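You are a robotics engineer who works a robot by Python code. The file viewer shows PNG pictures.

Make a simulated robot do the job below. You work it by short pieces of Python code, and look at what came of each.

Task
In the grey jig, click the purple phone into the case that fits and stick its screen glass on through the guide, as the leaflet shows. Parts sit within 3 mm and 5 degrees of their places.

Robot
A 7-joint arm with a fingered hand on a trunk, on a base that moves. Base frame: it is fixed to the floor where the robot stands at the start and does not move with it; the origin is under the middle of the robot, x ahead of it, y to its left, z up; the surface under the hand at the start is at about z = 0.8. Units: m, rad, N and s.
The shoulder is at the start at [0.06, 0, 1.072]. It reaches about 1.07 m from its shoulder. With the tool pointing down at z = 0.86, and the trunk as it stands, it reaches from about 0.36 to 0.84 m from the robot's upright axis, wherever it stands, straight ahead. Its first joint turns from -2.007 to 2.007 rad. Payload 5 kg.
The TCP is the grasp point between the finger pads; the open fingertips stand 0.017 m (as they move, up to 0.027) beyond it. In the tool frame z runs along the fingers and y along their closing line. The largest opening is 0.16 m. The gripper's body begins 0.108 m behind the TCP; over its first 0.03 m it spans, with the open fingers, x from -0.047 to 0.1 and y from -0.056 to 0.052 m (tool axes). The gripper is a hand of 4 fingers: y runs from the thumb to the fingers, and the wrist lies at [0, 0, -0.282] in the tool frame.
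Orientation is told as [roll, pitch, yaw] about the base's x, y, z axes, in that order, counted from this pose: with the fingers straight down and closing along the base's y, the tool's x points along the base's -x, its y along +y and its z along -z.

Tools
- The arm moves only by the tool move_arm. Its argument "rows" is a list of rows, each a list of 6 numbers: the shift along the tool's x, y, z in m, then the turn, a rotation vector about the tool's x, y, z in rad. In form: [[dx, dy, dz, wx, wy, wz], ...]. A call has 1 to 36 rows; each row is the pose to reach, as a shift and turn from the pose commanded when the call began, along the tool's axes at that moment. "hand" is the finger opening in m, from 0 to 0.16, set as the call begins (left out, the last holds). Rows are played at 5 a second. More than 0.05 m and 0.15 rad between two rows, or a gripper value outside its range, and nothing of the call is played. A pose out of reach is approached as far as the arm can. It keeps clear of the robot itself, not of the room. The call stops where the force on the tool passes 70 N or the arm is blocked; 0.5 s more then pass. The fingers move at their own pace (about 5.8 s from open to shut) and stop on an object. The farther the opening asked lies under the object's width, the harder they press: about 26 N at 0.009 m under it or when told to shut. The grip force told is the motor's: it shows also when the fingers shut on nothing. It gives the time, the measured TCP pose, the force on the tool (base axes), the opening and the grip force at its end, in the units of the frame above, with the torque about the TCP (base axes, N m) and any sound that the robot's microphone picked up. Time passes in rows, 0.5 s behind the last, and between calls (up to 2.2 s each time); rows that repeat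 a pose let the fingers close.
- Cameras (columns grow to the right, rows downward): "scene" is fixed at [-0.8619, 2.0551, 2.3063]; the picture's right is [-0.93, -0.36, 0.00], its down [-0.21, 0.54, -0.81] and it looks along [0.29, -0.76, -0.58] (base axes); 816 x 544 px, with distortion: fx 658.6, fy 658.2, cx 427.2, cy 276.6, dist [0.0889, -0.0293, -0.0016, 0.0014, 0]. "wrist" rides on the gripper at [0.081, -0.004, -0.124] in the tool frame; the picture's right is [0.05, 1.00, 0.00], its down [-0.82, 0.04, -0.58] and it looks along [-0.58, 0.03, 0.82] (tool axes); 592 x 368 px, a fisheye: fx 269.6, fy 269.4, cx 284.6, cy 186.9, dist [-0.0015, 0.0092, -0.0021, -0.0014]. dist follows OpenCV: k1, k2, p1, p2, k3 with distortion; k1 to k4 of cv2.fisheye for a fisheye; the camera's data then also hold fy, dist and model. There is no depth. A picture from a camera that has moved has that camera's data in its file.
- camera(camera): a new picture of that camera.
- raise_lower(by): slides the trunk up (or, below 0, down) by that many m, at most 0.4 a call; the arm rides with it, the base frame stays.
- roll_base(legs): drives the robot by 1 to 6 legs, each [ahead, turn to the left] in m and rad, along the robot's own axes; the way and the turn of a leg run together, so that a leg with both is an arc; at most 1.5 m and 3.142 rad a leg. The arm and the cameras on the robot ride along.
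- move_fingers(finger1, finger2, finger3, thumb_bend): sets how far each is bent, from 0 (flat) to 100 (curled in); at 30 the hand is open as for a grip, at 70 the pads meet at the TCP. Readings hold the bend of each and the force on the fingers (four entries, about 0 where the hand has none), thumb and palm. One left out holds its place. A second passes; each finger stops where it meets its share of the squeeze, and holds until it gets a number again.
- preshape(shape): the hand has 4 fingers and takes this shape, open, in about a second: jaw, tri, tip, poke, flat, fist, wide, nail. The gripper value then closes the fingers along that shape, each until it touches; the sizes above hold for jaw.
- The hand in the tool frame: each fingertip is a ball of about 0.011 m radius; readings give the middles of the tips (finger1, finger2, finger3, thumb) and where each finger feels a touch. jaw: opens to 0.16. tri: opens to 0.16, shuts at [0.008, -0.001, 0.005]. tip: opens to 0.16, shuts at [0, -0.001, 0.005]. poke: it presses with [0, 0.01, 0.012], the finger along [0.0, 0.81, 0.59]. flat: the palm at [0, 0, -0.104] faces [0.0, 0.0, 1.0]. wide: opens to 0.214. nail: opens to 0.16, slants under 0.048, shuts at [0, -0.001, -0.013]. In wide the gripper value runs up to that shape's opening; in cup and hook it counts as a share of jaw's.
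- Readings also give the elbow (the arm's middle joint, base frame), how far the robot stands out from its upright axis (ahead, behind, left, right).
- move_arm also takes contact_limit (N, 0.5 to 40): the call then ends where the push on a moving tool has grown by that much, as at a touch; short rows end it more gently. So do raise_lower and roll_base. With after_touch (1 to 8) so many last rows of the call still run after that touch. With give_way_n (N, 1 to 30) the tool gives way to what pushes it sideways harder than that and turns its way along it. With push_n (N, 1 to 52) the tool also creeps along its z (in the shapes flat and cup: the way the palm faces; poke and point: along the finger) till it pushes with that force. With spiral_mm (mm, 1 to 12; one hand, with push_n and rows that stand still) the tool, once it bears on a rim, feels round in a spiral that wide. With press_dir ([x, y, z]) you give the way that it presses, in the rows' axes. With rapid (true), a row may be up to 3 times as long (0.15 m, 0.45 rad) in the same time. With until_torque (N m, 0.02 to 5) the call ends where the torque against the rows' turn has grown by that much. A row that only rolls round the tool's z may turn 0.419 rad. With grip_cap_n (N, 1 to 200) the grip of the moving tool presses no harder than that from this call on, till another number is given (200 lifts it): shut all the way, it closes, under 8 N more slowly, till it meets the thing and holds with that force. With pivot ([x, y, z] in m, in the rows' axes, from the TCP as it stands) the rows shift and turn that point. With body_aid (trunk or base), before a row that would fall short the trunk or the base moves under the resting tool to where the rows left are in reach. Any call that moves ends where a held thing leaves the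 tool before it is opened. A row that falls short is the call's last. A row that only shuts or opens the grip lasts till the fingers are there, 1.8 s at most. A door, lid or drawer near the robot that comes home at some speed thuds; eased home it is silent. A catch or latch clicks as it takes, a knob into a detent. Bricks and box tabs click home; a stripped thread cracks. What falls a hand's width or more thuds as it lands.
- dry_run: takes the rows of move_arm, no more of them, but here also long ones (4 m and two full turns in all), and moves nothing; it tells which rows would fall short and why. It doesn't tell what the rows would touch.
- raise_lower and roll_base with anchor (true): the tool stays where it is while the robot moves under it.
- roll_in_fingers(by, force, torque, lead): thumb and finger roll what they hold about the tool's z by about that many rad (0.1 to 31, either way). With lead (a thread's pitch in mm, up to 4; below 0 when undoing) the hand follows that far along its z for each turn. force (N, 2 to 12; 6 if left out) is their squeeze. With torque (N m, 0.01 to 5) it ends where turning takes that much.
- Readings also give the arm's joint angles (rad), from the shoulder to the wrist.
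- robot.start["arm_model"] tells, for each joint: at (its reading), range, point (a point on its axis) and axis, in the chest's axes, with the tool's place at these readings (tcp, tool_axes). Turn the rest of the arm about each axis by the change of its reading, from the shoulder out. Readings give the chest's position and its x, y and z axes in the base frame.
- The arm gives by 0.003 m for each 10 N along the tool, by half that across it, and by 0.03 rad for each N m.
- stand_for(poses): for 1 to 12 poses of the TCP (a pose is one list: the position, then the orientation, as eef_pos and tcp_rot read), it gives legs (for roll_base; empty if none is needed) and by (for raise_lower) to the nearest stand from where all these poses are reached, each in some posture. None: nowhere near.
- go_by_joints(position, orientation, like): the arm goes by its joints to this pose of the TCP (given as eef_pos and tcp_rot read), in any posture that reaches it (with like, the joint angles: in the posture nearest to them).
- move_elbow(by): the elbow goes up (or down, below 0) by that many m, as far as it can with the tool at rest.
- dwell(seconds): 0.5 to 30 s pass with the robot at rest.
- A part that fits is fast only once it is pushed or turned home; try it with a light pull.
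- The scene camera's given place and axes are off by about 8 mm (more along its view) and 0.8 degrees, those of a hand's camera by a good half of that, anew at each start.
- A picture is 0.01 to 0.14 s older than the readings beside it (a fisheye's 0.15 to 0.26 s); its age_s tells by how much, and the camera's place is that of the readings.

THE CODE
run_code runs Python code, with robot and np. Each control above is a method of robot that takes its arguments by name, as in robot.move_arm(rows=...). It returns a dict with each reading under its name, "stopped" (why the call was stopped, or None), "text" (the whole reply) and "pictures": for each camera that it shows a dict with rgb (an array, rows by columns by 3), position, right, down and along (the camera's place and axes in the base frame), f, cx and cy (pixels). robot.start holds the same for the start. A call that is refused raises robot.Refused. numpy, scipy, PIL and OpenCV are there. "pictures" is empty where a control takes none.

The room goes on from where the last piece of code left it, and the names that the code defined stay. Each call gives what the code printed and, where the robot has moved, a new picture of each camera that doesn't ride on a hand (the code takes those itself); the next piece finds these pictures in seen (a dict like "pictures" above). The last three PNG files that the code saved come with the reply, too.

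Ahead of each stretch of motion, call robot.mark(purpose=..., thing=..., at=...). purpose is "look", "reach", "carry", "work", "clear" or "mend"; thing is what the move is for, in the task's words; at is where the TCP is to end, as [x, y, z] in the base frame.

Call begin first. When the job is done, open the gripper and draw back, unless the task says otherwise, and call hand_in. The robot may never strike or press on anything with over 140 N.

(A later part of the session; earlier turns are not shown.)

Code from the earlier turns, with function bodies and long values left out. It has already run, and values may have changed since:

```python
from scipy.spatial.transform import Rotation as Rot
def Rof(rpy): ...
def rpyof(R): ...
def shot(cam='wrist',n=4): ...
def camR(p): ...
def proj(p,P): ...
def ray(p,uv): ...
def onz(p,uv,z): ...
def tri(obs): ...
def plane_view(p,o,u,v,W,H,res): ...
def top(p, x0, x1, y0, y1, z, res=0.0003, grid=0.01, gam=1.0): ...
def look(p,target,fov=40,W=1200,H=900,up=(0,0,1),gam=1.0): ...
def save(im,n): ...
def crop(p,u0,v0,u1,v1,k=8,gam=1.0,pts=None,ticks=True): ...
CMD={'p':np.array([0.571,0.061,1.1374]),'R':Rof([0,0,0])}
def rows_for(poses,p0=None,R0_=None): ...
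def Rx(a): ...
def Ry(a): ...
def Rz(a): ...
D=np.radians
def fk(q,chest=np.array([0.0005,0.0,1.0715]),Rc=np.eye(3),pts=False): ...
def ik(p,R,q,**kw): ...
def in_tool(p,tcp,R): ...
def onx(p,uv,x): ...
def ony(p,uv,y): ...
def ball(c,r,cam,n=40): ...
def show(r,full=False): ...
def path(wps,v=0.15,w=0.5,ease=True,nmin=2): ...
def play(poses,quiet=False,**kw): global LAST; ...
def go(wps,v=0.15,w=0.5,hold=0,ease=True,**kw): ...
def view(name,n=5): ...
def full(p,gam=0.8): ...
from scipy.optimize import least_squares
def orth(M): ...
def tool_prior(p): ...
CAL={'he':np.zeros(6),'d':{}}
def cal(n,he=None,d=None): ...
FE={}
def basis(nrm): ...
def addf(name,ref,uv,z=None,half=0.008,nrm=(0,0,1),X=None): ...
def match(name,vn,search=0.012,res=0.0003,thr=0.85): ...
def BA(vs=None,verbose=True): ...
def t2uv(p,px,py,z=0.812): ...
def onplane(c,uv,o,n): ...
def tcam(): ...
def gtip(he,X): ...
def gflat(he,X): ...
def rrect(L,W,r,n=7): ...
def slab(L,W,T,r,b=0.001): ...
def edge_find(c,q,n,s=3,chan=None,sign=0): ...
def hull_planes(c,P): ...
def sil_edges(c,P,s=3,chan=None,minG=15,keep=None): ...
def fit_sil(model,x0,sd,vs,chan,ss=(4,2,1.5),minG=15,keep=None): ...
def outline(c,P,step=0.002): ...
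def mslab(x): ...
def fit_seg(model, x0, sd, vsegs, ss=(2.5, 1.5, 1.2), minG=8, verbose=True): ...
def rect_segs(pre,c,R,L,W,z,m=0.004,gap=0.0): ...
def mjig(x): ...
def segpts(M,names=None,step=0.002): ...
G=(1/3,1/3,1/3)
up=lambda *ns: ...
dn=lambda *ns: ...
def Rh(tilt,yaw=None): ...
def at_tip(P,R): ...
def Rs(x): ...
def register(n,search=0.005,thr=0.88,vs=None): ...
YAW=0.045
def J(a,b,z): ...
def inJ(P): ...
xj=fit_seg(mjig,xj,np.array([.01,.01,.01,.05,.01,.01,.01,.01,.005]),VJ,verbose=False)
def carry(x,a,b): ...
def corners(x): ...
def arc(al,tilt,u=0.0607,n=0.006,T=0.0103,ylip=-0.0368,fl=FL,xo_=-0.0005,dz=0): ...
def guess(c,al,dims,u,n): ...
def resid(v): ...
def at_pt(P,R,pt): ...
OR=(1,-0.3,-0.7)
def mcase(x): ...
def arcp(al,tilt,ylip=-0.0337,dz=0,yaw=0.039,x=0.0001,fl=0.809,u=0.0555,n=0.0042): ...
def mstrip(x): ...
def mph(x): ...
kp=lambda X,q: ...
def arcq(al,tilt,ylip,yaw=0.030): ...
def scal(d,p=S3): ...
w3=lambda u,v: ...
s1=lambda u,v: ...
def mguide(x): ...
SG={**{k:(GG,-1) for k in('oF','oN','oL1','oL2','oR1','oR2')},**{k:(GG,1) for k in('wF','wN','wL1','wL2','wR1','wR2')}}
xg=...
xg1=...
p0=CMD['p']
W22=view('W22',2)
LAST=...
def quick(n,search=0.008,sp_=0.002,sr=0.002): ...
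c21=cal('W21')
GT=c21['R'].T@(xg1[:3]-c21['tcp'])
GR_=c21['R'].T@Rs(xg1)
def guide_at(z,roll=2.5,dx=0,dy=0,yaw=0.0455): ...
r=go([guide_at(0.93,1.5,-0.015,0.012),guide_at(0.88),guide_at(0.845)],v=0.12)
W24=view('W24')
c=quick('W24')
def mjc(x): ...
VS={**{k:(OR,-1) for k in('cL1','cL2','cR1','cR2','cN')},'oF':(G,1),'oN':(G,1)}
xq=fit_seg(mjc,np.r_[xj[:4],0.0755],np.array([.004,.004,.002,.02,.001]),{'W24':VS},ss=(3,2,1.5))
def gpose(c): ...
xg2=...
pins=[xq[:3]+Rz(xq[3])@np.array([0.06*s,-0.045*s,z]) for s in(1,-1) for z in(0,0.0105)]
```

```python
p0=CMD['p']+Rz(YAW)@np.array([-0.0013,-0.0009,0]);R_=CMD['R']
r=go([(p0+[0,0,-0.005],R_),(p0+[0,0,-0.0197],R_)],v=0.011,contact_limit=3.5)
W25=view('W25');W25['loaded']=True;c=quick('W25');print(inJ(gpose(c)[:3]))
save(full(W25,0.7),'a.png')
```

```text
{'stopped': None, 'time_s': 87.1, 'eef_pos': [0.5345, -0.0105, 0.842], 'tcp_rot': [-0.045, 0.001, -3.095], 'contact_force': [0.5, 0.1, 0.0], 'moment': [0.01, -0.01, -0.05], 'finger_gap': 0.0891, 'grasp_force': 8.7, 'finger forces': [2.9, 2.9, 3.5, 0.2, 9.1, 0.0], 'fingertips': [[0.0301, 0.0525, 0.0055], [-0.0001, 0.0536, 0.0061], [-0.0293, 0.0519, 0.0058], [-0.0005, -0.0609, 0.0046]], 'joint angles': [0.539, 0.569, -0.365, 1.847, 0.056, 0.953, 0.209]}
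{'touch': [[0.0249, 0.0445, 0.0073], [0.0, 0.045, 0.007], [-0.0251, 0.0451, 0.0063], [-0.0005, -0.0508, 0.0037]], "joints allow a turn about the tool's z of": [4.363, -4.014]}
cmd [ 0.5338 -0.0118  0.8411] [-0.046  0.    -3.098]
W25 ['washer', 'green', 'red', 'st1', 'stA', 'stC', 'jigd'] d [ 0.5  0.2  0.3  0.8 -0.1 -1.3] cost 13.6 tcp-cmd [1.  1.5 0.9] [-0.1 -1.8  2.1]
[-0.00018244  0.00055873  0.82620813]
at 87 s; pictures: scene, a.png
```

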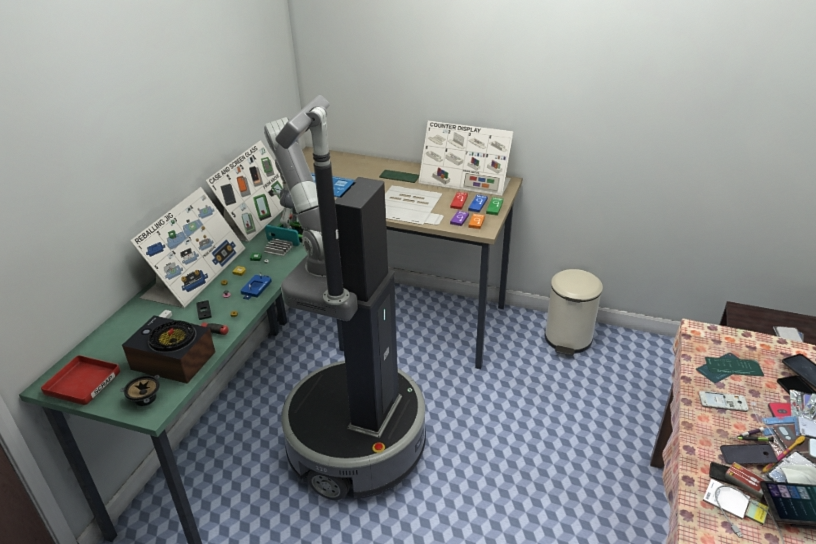

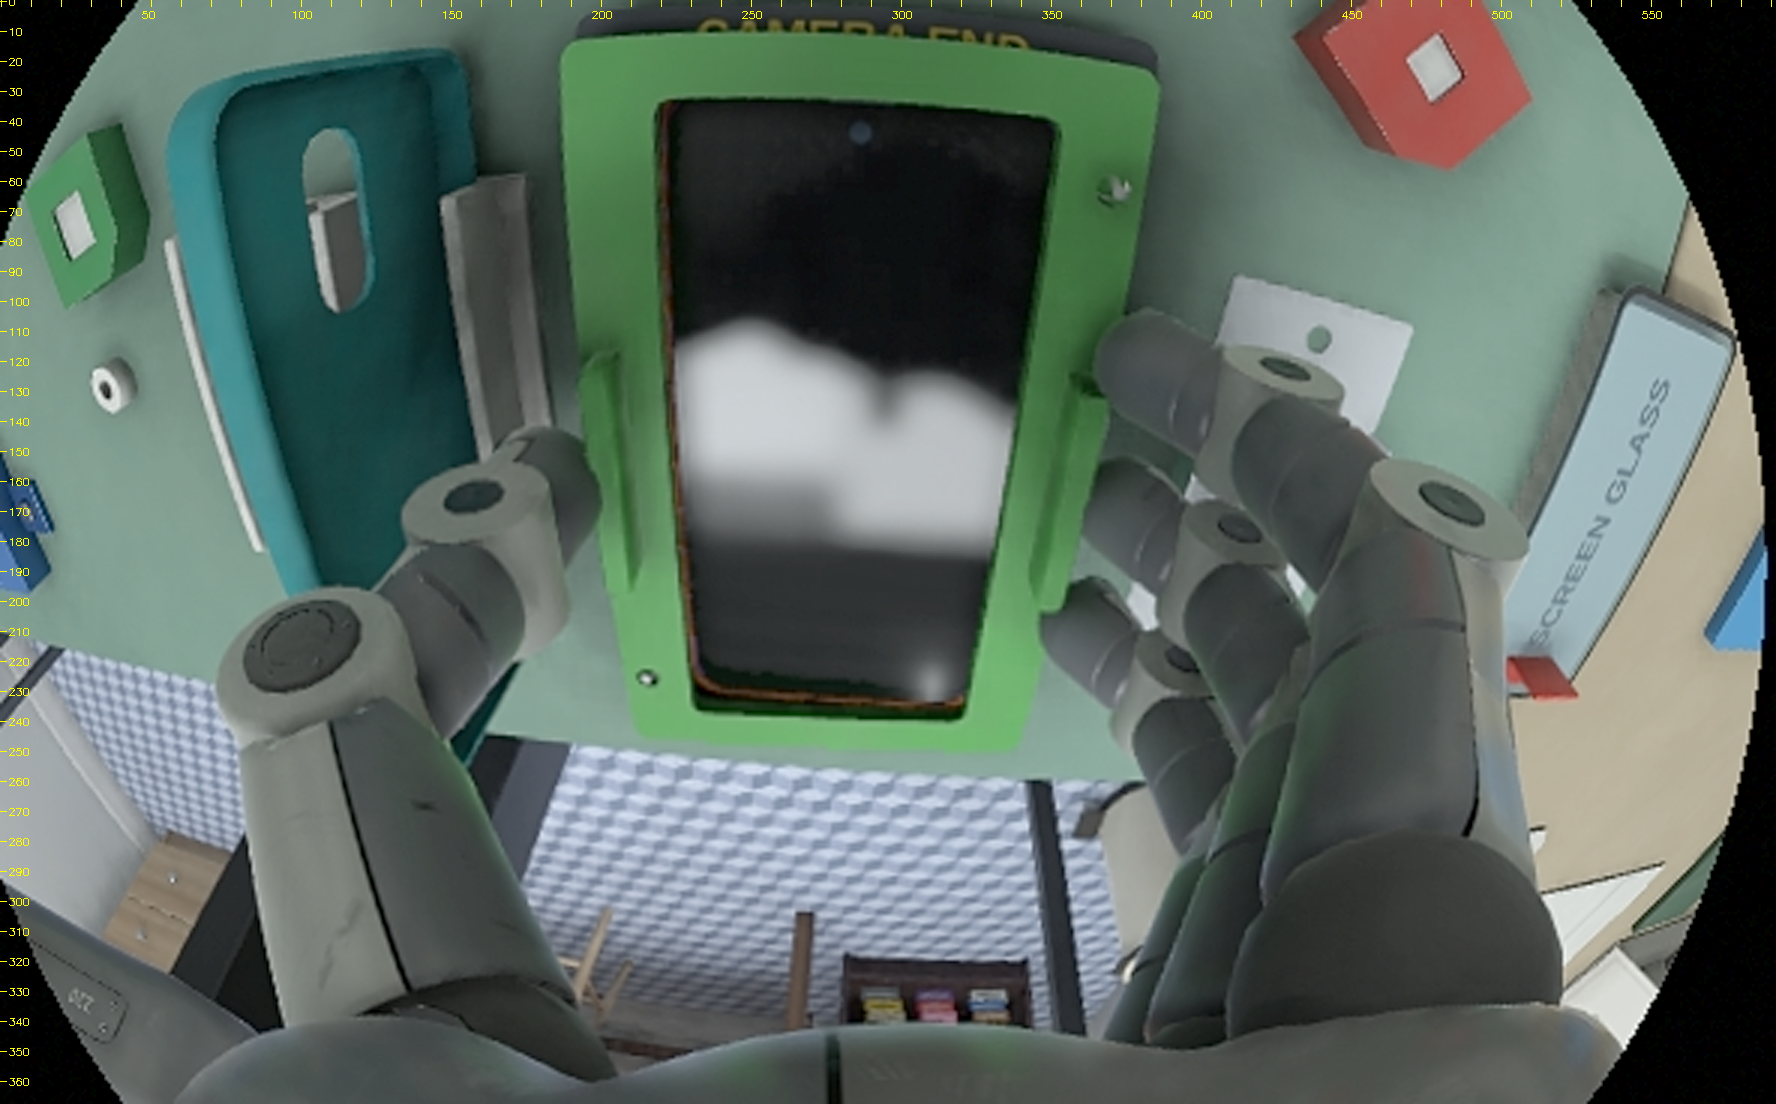

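```python
r=go([(CMD['p']+[0,-0.0004,-0.0022],CMD['R'])],v=0.01,contact_limit=3,quiet=True);print(r['stopped'],r['contact_force'],r['touch'],r.get('heard'))
robot.mark(purpose='clear',thing='guide',at=list(map(float,CMD['p']+[0,-0.003,0.035])))
ps_=[(CMD['p'],CMD['R'])]*3+path([(CMD['p']+[0,-0.002,0.035],CMD['R'])],v=0.07)
r=play(ps_,hand=0.104)
W26=view('W26');W26['loaded']=True;c=quick('W26')
xg3=fit_seg(mguide,np.r_[J(0,0,0.8217),0,0,0.047-np.pi,xg[6:]],np.array([.002,.002,.004,.05,.05,.02,1e-5,1e-5,1e-5,1e-5]),{'W26':SG},ss=(4,2,1.5));print('guide',inJ(xg3[:3]),xg3[5]+np.pi)
save(crop(c,0,0,592,368,k=3,gam=0.7,pts=segpts(mguide(xg3))),'a.png')
```

```text
stopped in row 3: the force on the tool changed by as much as was asked; the commanded pose now lies on the row's line, as far along as the tool got [-0.5, 0.0, 1.5] [[0.0248, 0.0441, 0.007], [-0.0004, 0.0449, 0.0072], [-0.0248, 0.0443, 0.0073], [0.0, -0.0509, 0.0038]] None
{'stopped': None, 'time_s': 91.5, 'eef_pos': [0.5352, -0.0123, 0.875], 'tcp_rot': [-0.046, 0.0, -3.093], 'contact_force': [0.1, 0.9, -0.5], 'moment': [0.01, 0.01, -0.02], 'finger_gap': 0.1016, 'grasp_force': 0.0, 'finger forces': [0.0, 0.0, 0.0, 0.0, 0.1, 0.0], 'fingertips': [[0.03, 0.0618, 0.0067], [-0.0001, 0.0611, 0.0061], [-0.0304, 0.0618, 0.0058], [0.0003, -0.0663, 0.0045]], 'joint angles': [0.524, 0.517, -0.386, 1.829, 0.005, 1.031, 0.208]}
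{"joints allow a turn about the tool's z of": [4.363, -3.84]}
cmd [ 0.5339 -0.015   0.8762] [-0.046  0.    -3.098]
W26 ['washer', 'green', 'red', 'st1', 'stA', 'stB', 'stC', 'jigd'] d [ 0.7 -0.   0.3  0.4  0.  -1.2] cost 13.5 tcp-cmd [ 1.8  3.  -1.1] [-1.  -0.6  3.4]
[('W26', 'oF', 33, 0.07), ('W26', 'oN', 47, 0.13), ('W26', 'oL1', 20, 0.1), ('W26', 'oL2', 13, 0.01), ('W26', 'oR1', 20, 0.04), ('W26', 'oR2', 13, 0.05), ('W26', 'wF', 21, -0.09), ('W26', 'wN', 30, -0.17), ('W26', 'wL1', 14, -0.33), ('W26', 'wL2', 10, -0.12), ('W26', 'wR1', 14, -0.34), ('W26', 'wR2', 10, -0.15)]
[ 0.5349 -0.0076  0.8232  0.0021 -0.0005 -3.092   0.1657  0.102   0.143   0.0687] sd [0.03 0.04 0.07 2.46 0.97 0.43 0.01 0.01 0.01 0.01]
guide [0.0005427  0.00013481 0.8232383 ] 0.04962011607631789
at 91 s; pictures: scene, a.png
```

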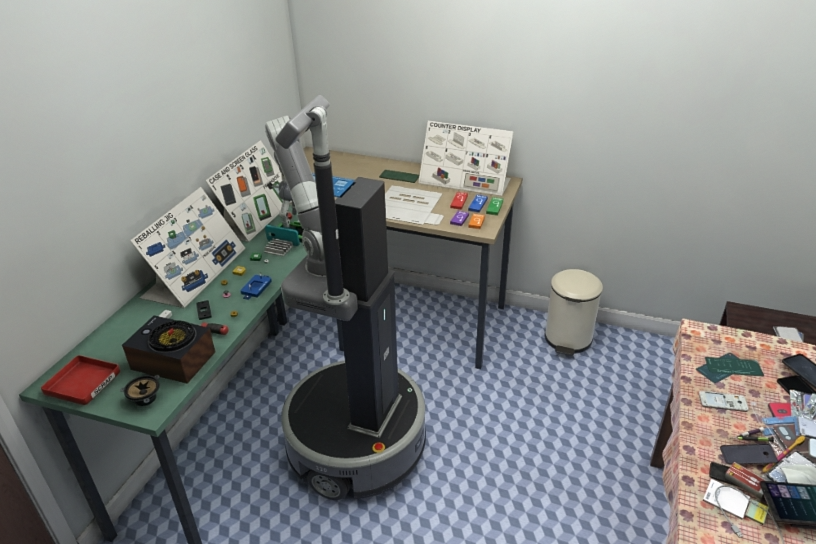

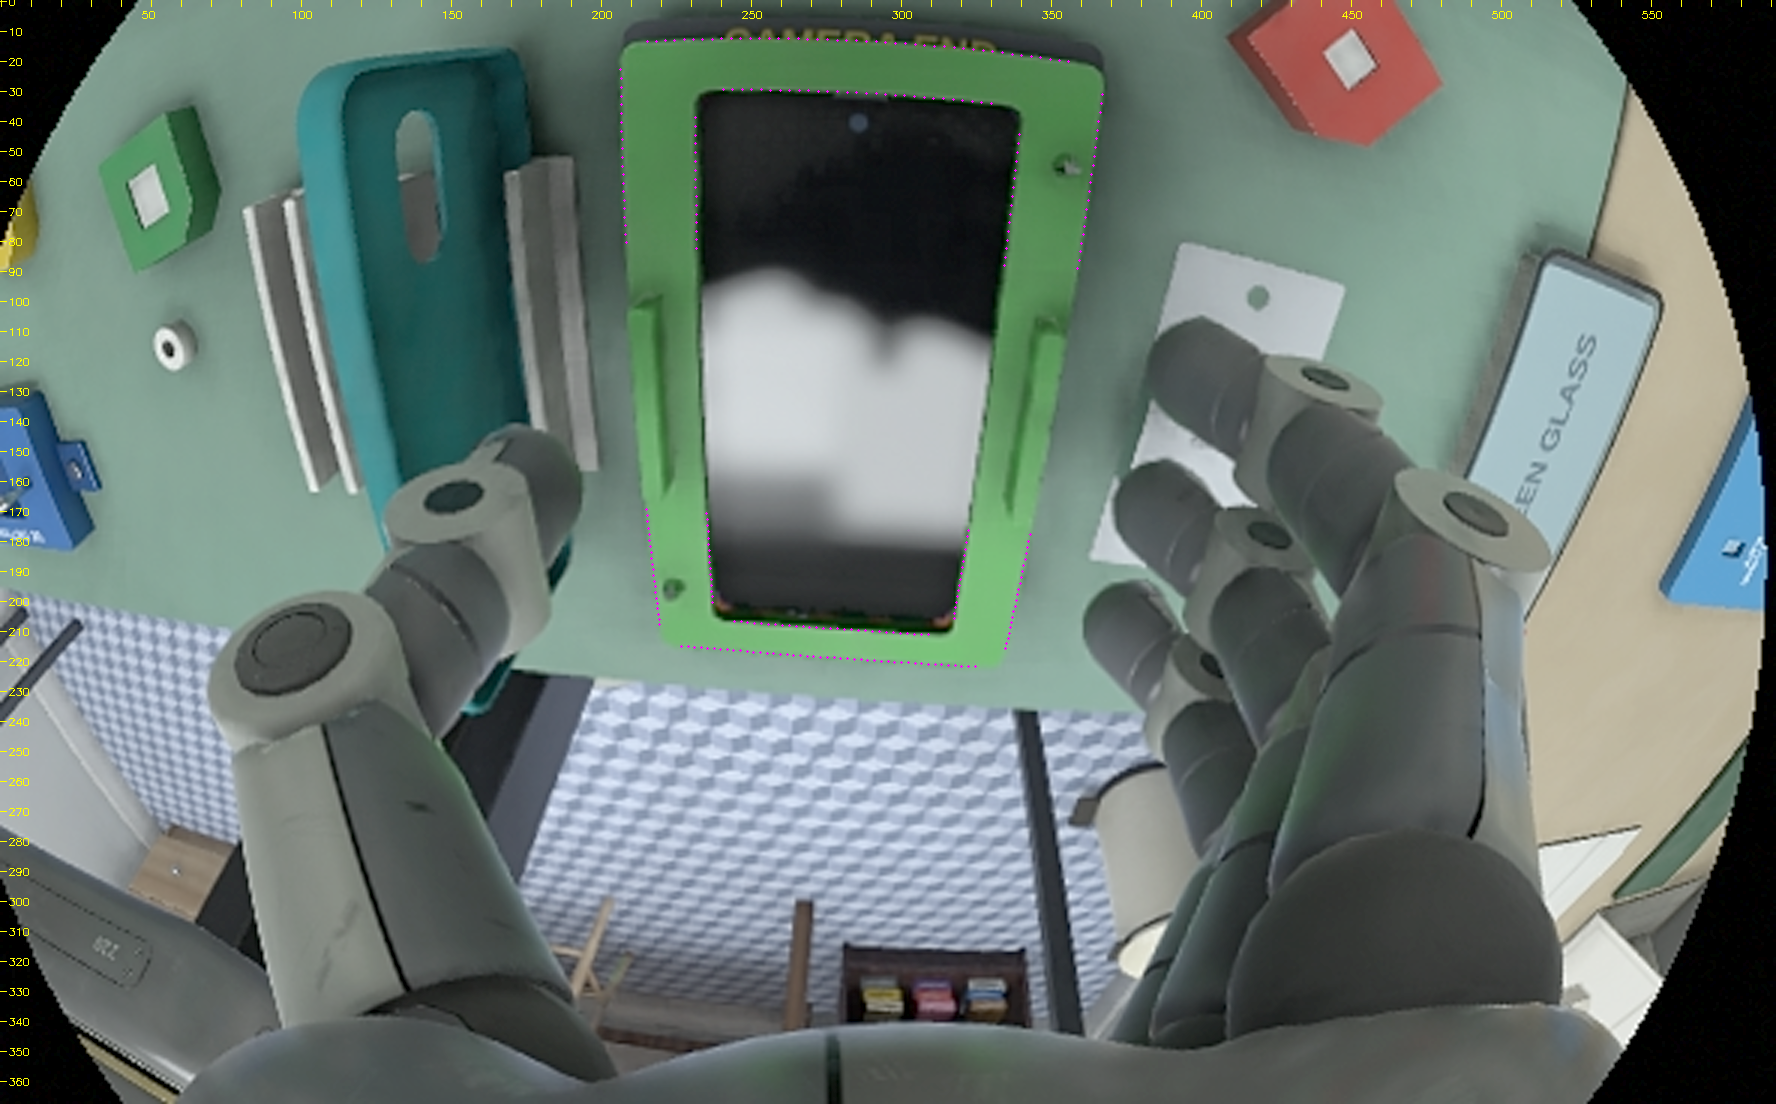

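```python
CMD['p']=c['tcp'].copy();CMD['R']=c['R'].copy()
ims=[]
for v in['W0','W5','W14','W17','W23','W25']:
    cc=cal(v);q=proj(cc,[0.487,-0.243,0.82]).astype(int);ims.append(crop(cc,q[0]-24,q[1]-24,q[0]+24,q[1]+24,k=12,gam=0.8))
save(np.vstack([np.hstack(ims[:3]),np.hstack(ims[3:])]),'a.png')
BL=(-0.2,0.4,0.8)
def mglass(x):
    R=Rs(x);return {**rect_segs('i',x[:3],R,x[6],x[7],0,m=0.012),**rect_segs('o',x[:3],R,x[8],x[9],0,m=0.012)}
I6=['iF','iN','iL1','iL2','iR1','iR2']
xs=fit_seg(mglass,[0.543,-0.237,0.809,0,0,0.045,0.136,0.062,0.142,0.068],np.array([.005,.005,.005,.005,.005,.03,.005,.005,1e-5,1e-5]),{v:{k:(BL,-1) for k in I6} for v in['W0','W5','W14','W17','W23']},ss=(4,3,2,1.5))
cc=cal('W23');c2=cal('W5');save(np.hstack([crop(cc,460,30,540,140,k=8,pts=segpts(mglass(xs))),crop(c2,210,220,340,330,k=8,pts=segpts(mglass(xs)))]),'b.png')
```

```text
[('W0', 'iF', 5, 0.4), ('W0', 'iN', 5, -0.31), ('W0', 'iL1', 9, 0.16), ('W0', 'iL2', 9, 0.12), ('W0', 'iR1', 9, -0.01), ('W0', 'iR2', 9, -0.05), ('W5', 'iF', 3, -0.28), ('W5', 'iN', 4, 0.14), ('W5', 'iL1', 14, 0.04), ('W5', 'iL2', 14, 0.05), ('W5', 'iR1', 12, -0.14), ('W5', 'iR2', 12, -0.03), ('W14', 'iF', 3, -0.24), ('W14', 'iN', 4, 0.14), ('W14', 'iL1', 15, 0.1), ('W14', 'iL2', 15, -0.03), ('W14', 'iR1', 13, -0.08), ('W14', 'iR2', 13, 0.14), ('W17', 'iF', 4, 0.59), ('W17', 'iN', 5, -0.23), ('W17', 'iL1', 11, -0.07), ('W17', 'iL2', 11, 0.02), ('W17', 'iR1', 10, -0.19), ('W17', 'iR2', 10, -0.25), ('W23', 'iF', 5, -0.02), ('W23', 'iN', 5, 0.09), ('W23', 'iL1', 12, -0.1), ('W23', 'iL2', 12, -0.14), ('W23', 'iR1', 11, 0.31), ('W23', 'iR2', 11, 0.33)]
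[ 0.5444 -0.2349  0.8109  0.0011 -0.0024  0.05    0.1336  0.0613  0.142   0.068 ] sd [0.1  0.15 0.1  2.82 2.5  3.45 0.19 0.25 0.01 0.01]
at 91 s; pictures: a.png, b.png
```

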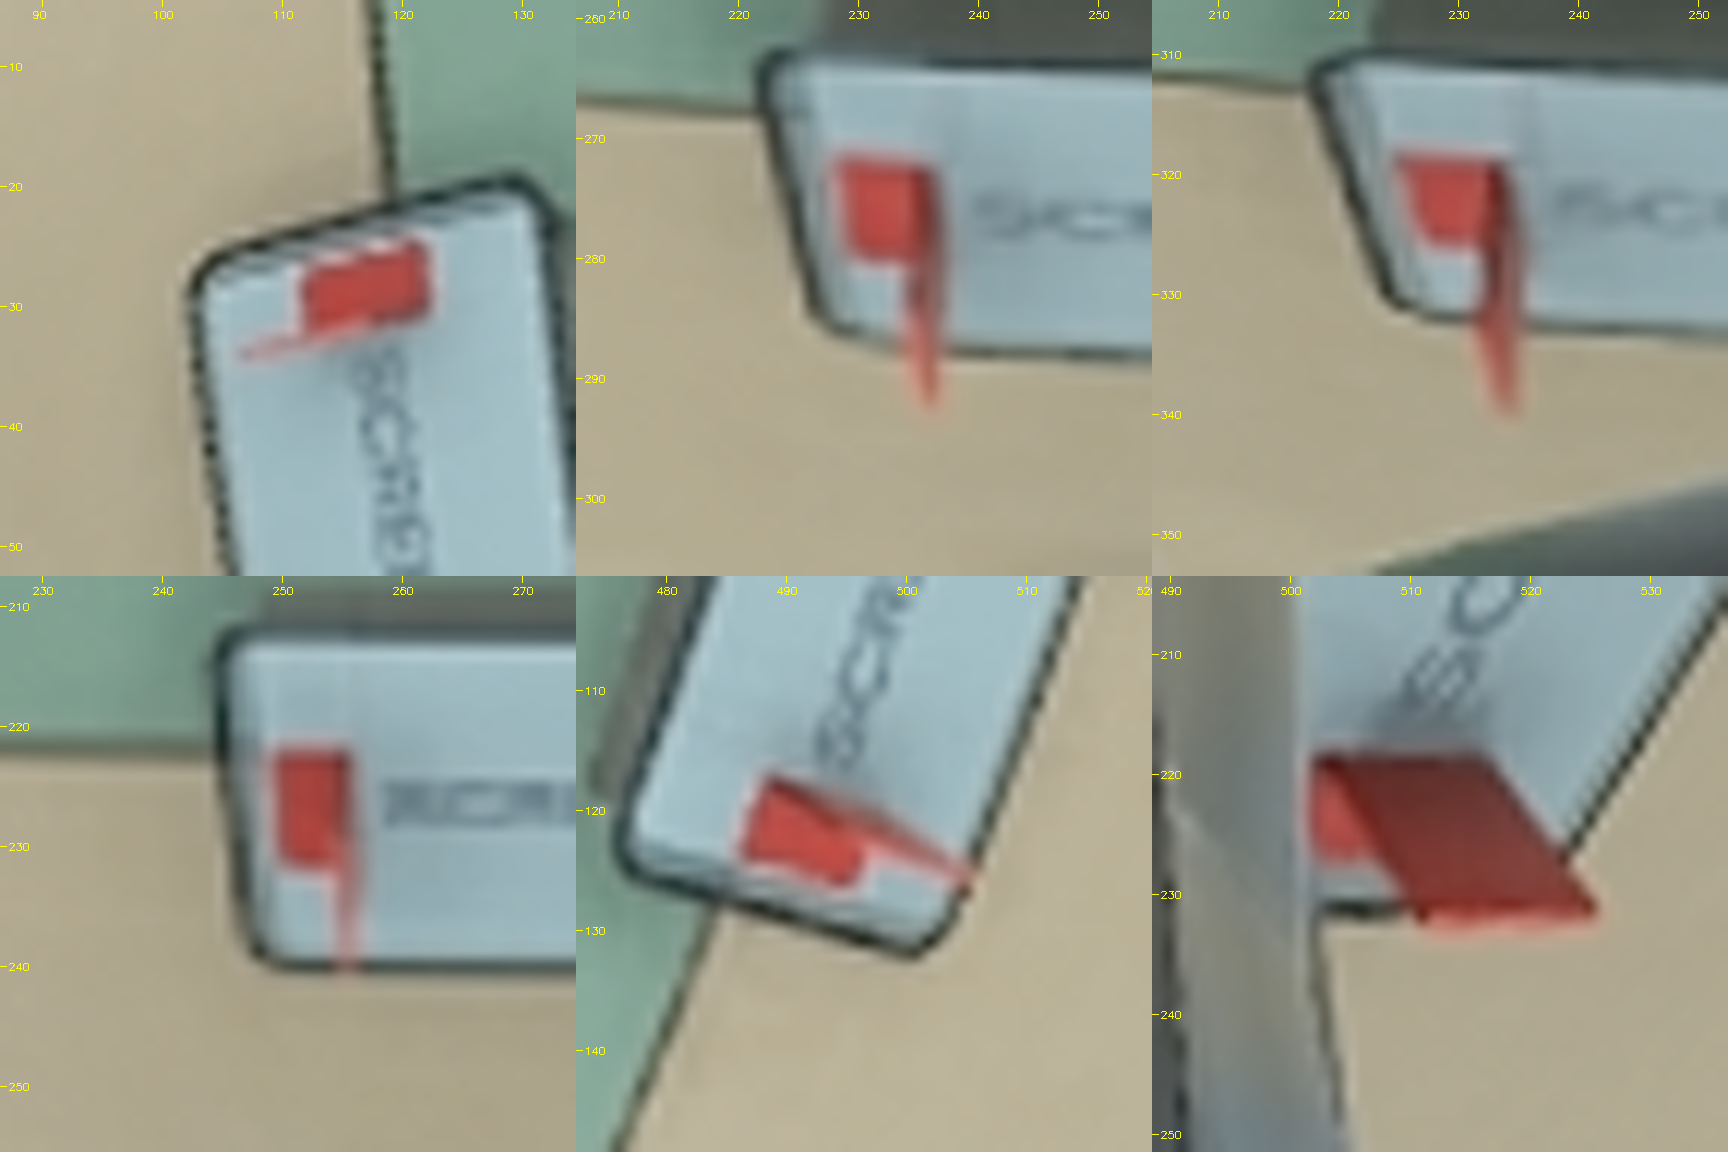

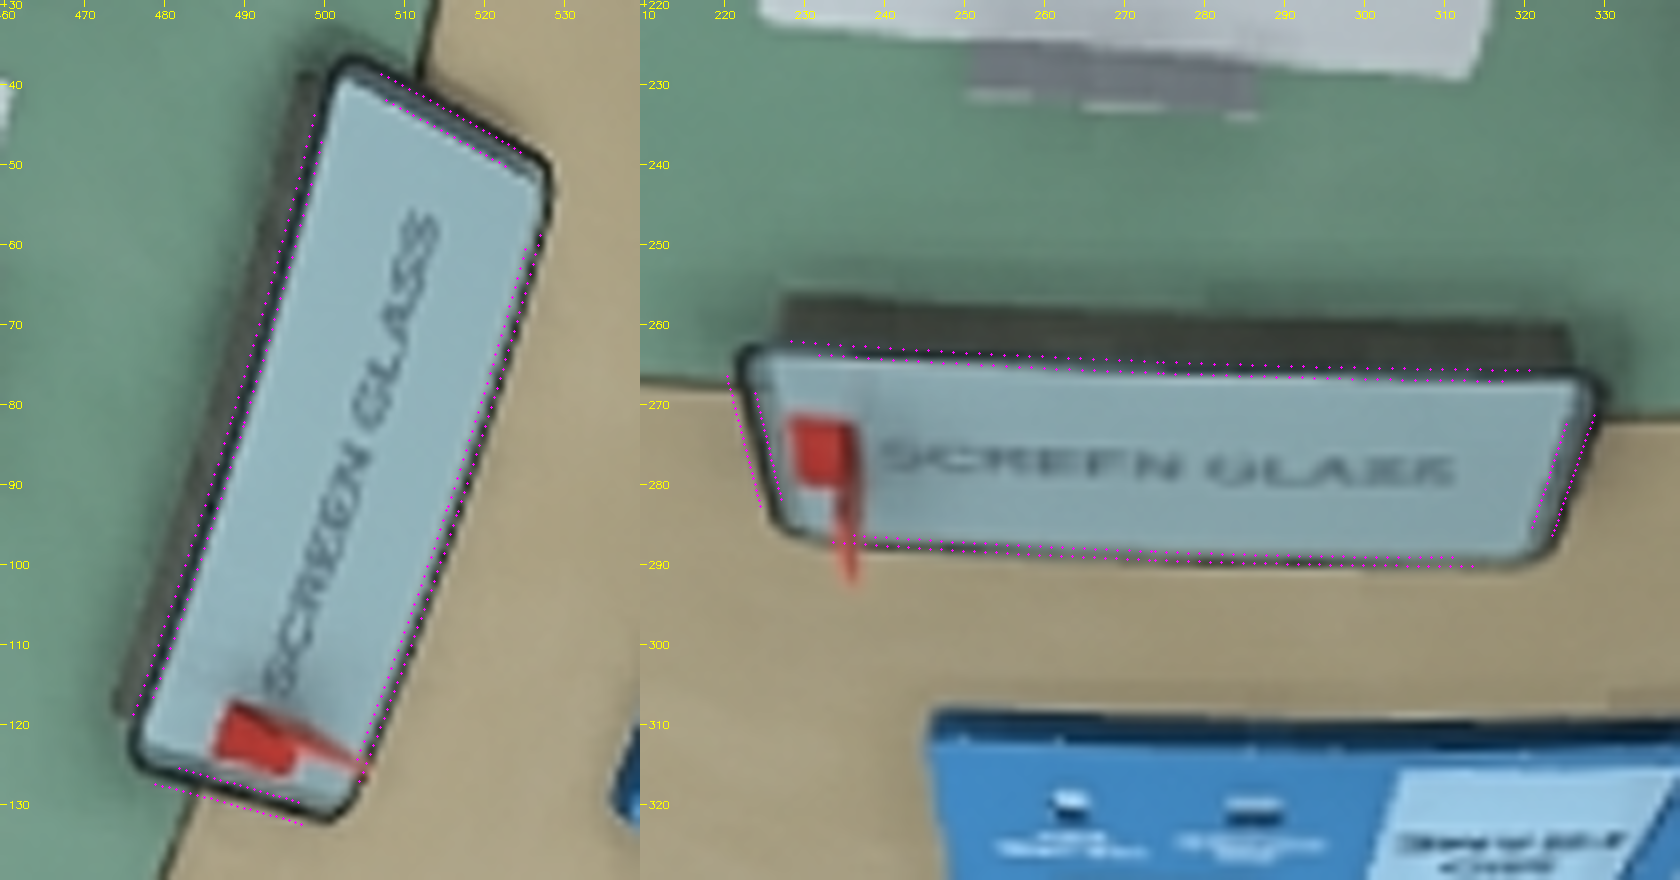

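```python
X,e=tri([(cal(v),u) for v,u in[('W25',(525.5,231.3)),('W5',(236,292.5)),('W14',(234,340)),('W23',(505.7,125.8)),('W0',(106.3,34.2)),('W17',(255.5,240.5))]]);print(X,e,Rs(xs).T@(X-xs[:3]))
for v,u in[('W25',(502,218.2)),('W25',(516,218)),('W23',(488.3,117)),('W17',(255.7,222)),('W17',(249,222)),('W5',(236,272))]: print(v,np.round(Rs(xs).T@(onz(cal(v),u,0.8112)-xs[:3]),4))
TAB=xs[:3]+Rs(xs)@np.array([-0.0535,0,0.019]);print(TAB)
ps_=[(np.array([0.52,-0.08,0.92]),Rof([0,0,D(-150)])),(TAB+[0,0,0.05],Rh(0)),(TAB,Rh(0)),(J(-0.054,0,0.88),Rh(0)),(J(-0.054,0,0.84),Rh(0))]
print(robot.dry_run(rows=rows_for(ps_))['text'])
q=LAST['joint angles']
for p,R in ps_:
    q,e,el=ik(p,R,q,chest=np.array(LAST['chest position']),Rc=np.array(LAST['chest axes']).T);print(np.round(q,2),round(e,4),np.round(el,2))
```

```text
[ 0.49374641 -0.24901374  0.83090083] [array([0.4, 0. ]), array([0. , 0.3]), array([ 0.1, -0. ]), array([-0.4, -0.3]), array([-0.2, -0.1]), array([-0.1, -0.2])] [-0.05120582 -0.01157594  0.02010506]
W25 [-0.0517  0.0113  0.0004]
W25 [-0.0511 -0.0112  0.0004]
W23 [-0.0509  0.0112  0.0004]
W17 [-0.0506  0.0114  0.0004]
W17 [-0.0618  0.0112  0.0004]
W5 [-0.0512  0.0117  0.0004]
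[ 0.49087951 -0.23756554  0.82980243]
every row is in reach
fingertips at the last pose, as now bent (base frame): [[0.539, 0.021, 0.835], [0.54, -0.009, 0.834], [0.541, -0.039, 0.835], [0.412, -0.014, 0.837]]
[ 0.68  0.51 -0.31  1.69 -0.13  1.14 -0.3 ] 0.0 [0.34 0.22 1.39]
[ 1.06  0.82 -0.06  1.22 -0.31  1.29 -1.52] 0.0 [0.33 0.09 1.31]
[ 1.06  0.88 -0.05  1.24 -0.28  1.19 -1.48] 0.0001 [0.33 0.08 1.29]
[ 0.86  0.38 -0.04  1.99 -0.22  0.9  -1.18] 0.0 [0.29 0.23 1.42]
[ 0.86  0.45 -0.03  2.01 -0.18  0.79 -1.15] 0.0 [0.31 0.21 1.4 ]
at 91 s; pictures: scene
```

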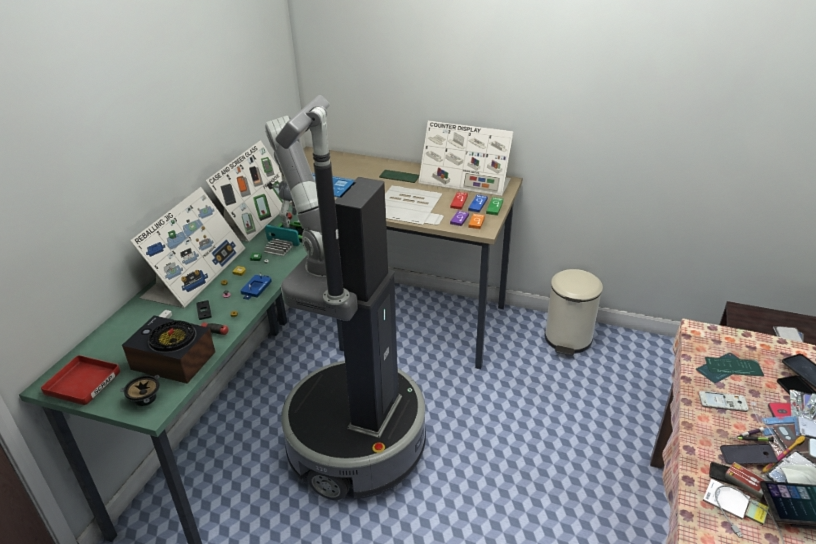

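```python
TAB=xs[:3]+Rs(xs)@np.array([-0.0515,0,0]);TAB[2]=0.8325
def Rt(pitch,yaw=0.047): return Rz(yaw)@Ry(D(-pitch))@Rof([0,0,-np.pi/2])
robot.mark(purpose='reach',thing='screen glass',at=list(map(float,TAB)))
r=go([(CMD['p']+[-0.003,-0.015,0.025],Rof([0,0,D(-174)])),([0.515,-0.085,0.925],Rof([0,0,D(-152)]))],v=0.14,w=0.6)
W27=view('W27');W27['loaded']=True
r=robot.preshape(shape='tip')
r=go([([0.498,-0.205,0.915],Rt(3,D(-10))),(TAB+[0,0,0.032],Rt(5))],v=0.045,w=0.3,hand=0.024)
W28=view('W28');W28['loaded']=True;c=quick('W28');save(full(W28),'a.png')
```

```text
{'stopped': None, 'time_s': 93.4, 'eef_pos': [0.5119, -0.086, 0.926], 'tcp_rot': [-0.007, 0.0, -2.653], 'contact_force': [-0.4, 1.3, 0.0], 'moment': [0.01, 0.01, -0.02], 'finger_gap': 0.1016, 'grasp_force': 0.0, 'finger forces': [0.1, 0.0, 0.1, 0.0, 0.0, 0.0], 'fingertips': [[0.03, 0.0618, 0.0067], [-0.0001, 0.0611, 0.0061], [-0.0304, 0.0618, 0.0058], [0.0009, -0.0647, 0.0039]], 'joint angles': [0.686, 0.513, -0.326, 1.669, -0.129, 1.169, -0.305]}
{"joints allow a turn about the tool's z of": [4.887, -3.142]}
cmd [ 0.515 -0.085  0.925] [ 0.     0.    -2.653]
{'stopped': None, 'time_s': 99.8, 'eef_pos': [0.4901, -0.2398, 0.864], 'tcp_rot': [0.08, 0.005, -1.528], 'contact_force': [-0.5, 0.0, -0.1], 'moment': [0.01, 0.03, -0.02], 'finger_gap': 0.0255, 'grasp_force': 0.0, 'finger forces': [0.1, 0.0, 0.0, 0.0, 0.1, 0.0], 'fingertips': [[0.0299, 0.1234, -0.0135], [-0.0003, 0.0224, 0.0056], [-0.0301, 0.125, -0.014], [0.0, -0.0252, 0.0041]], 'joint angles': [1.105, 0.831, -0.038, 1.253, -0.211, 1.213, -1.555]}
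{"joints allow a turn about the tool's z of": [5.934, -1.745]}
cmd [ 0.4929 -0.2374  0.8645] [ 0.087  0.    -1.524]
W28 ['stA'] d [ 1.4  0.   0.1  0.  -0.1 -0.1] cost 0.2 tcp-cmd [-0.8 -1.6 -1.2] [ 4.9  5.9 -4.9]
at 100 s; pictures: scene, a.png
```

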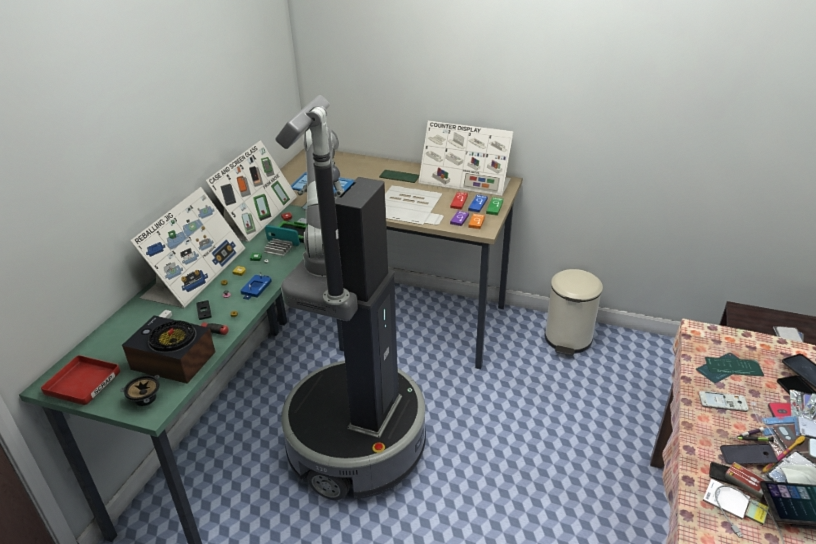

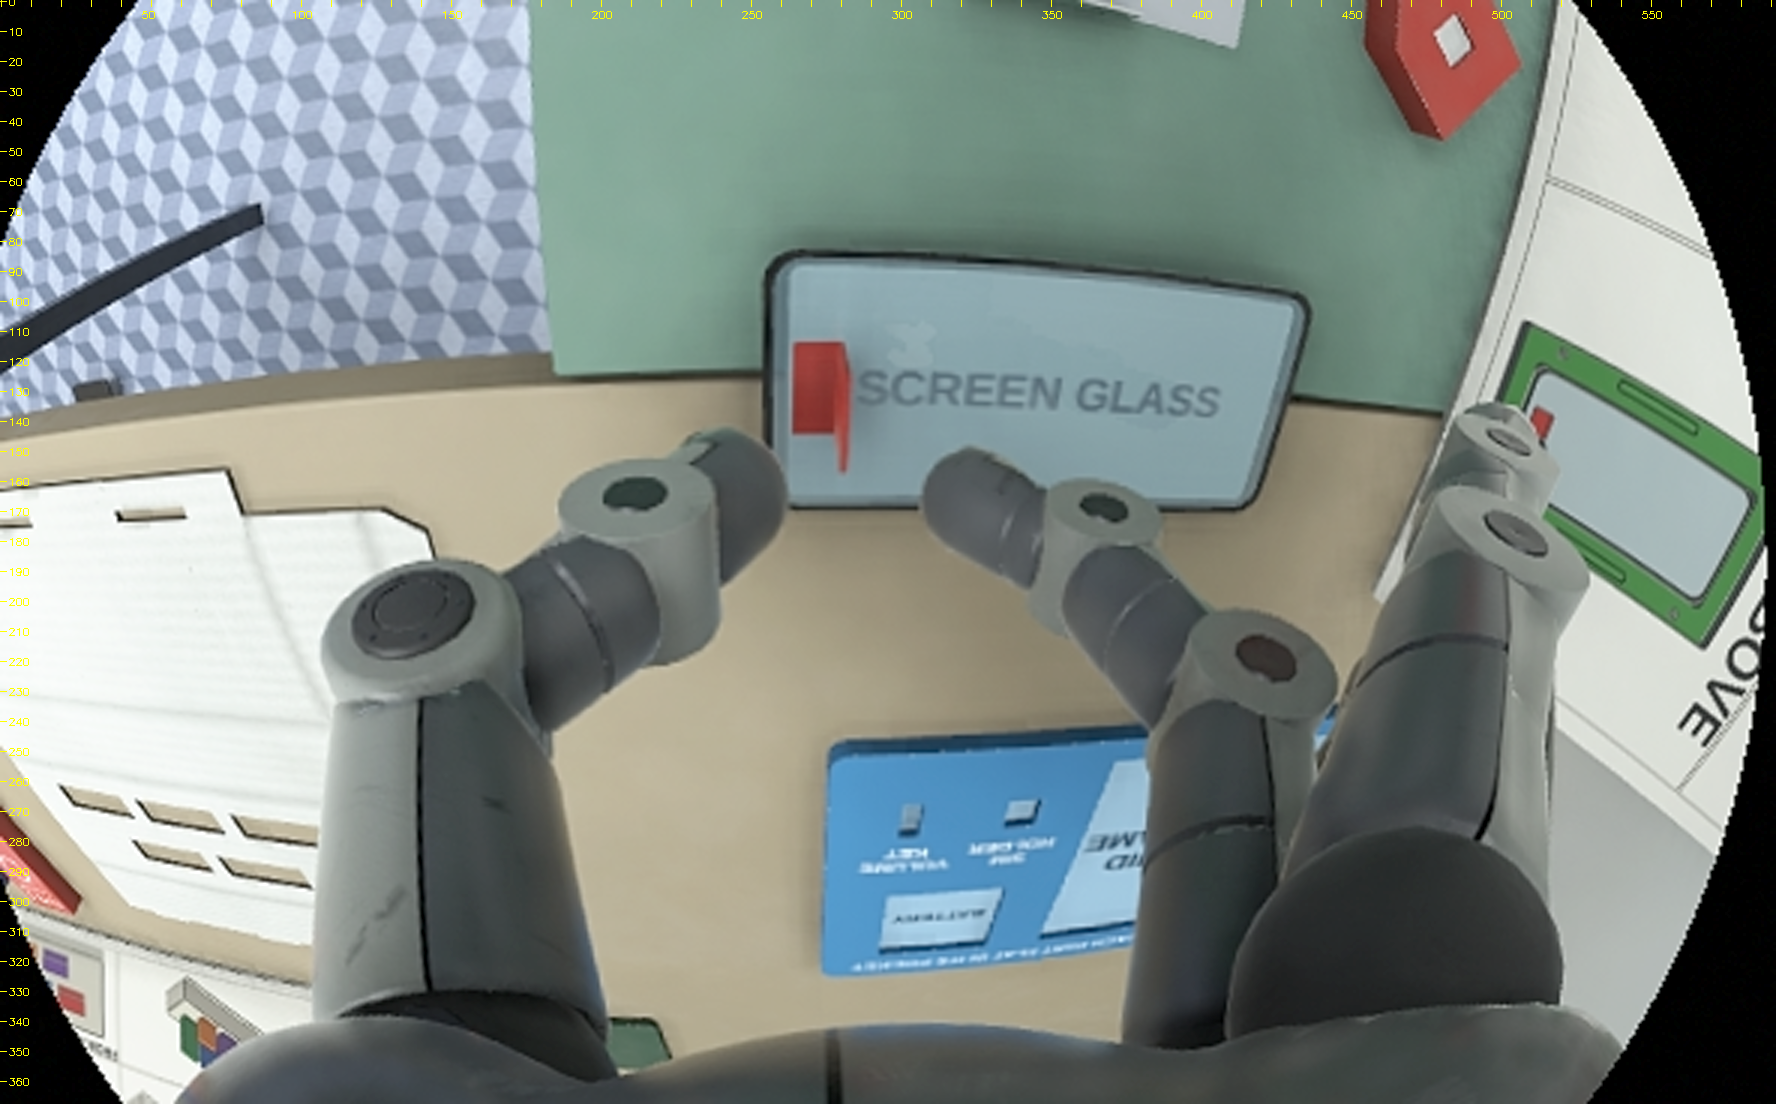

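```python
O6=['oF','oN','oL1','oL2','oR1','oR2']
xs2=fit_seg(mglass,np.r_[xs[:8],0.141,0.067],np.array([.005,.005,.0003,.005,.005,.03,1e-5,1e-5,.003,.003]),{'W28':{k:(G,1) for k in O6}},ss=(4,2,1.5))
print([np.round(Rs(xs2).T@(onz(c,u,z)-xs2[:3]),4) for u,z in[((280.7,113.3),0.8112),((264,113.3),0.8112),((263.8,144),0.8112),((281.7,124),0.831),((280.7,157),0.831)]])
TAB=xs2[:3]+Rs(xs2)@np.array([-0.0518,0,0]);print(TAB,c['tcp'])
save(crop(c,240,70,450,185,k=8,pts=segpts(mglass(xs2),O6)),'a.png')
c27=quick('W27');save(full(W27),'b.png')
```

```text
[('W28', 'oF', 15, 0.03), ('W28', 'oN', 14, 0.02), ('W28', 'oL1', 28, 0.01), ('W28', 'oL2', 23, -0.02), ('W28', 'oR1', 12, -0.02), ('W28', 'oR2', 10, 0.1)]
[ 0.5463 -0.2348  0.8109  0.0002 -0.0053  0.0492  0.1336  0.0613  0.1423  0.0682] sd [0.16 0.13 0.3  4.36 3.38 1.46 0.01 0.01 0.32 0.19]
[array([-0.0525,  0.0124,  0.0005]), array([-0.0641,  0.0124,  0.0006]), array([-0.0639, -0.0115,  0.0006]), array([-0.0532,  0.0124,  0.0203]), array([-0.0529, -0.0114,  0.0203])]
[ 0.49459031 -0.23730475  0.810674  ] [ 0.49216194 -0.23902787  0.86330334]
W27 ['red', 'st1', 'st2', 'stA', 'stB', 'stC', 'stD', 'L11'] d [ 1.8  1.2 -0.8  0.7  0.7 -0.1] cost 4.2 tcp-cmd [-0.8  0.1  0. ] [ 6.   2.6 -0.2]
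at 100 s; pictures: a.png, b.png
```

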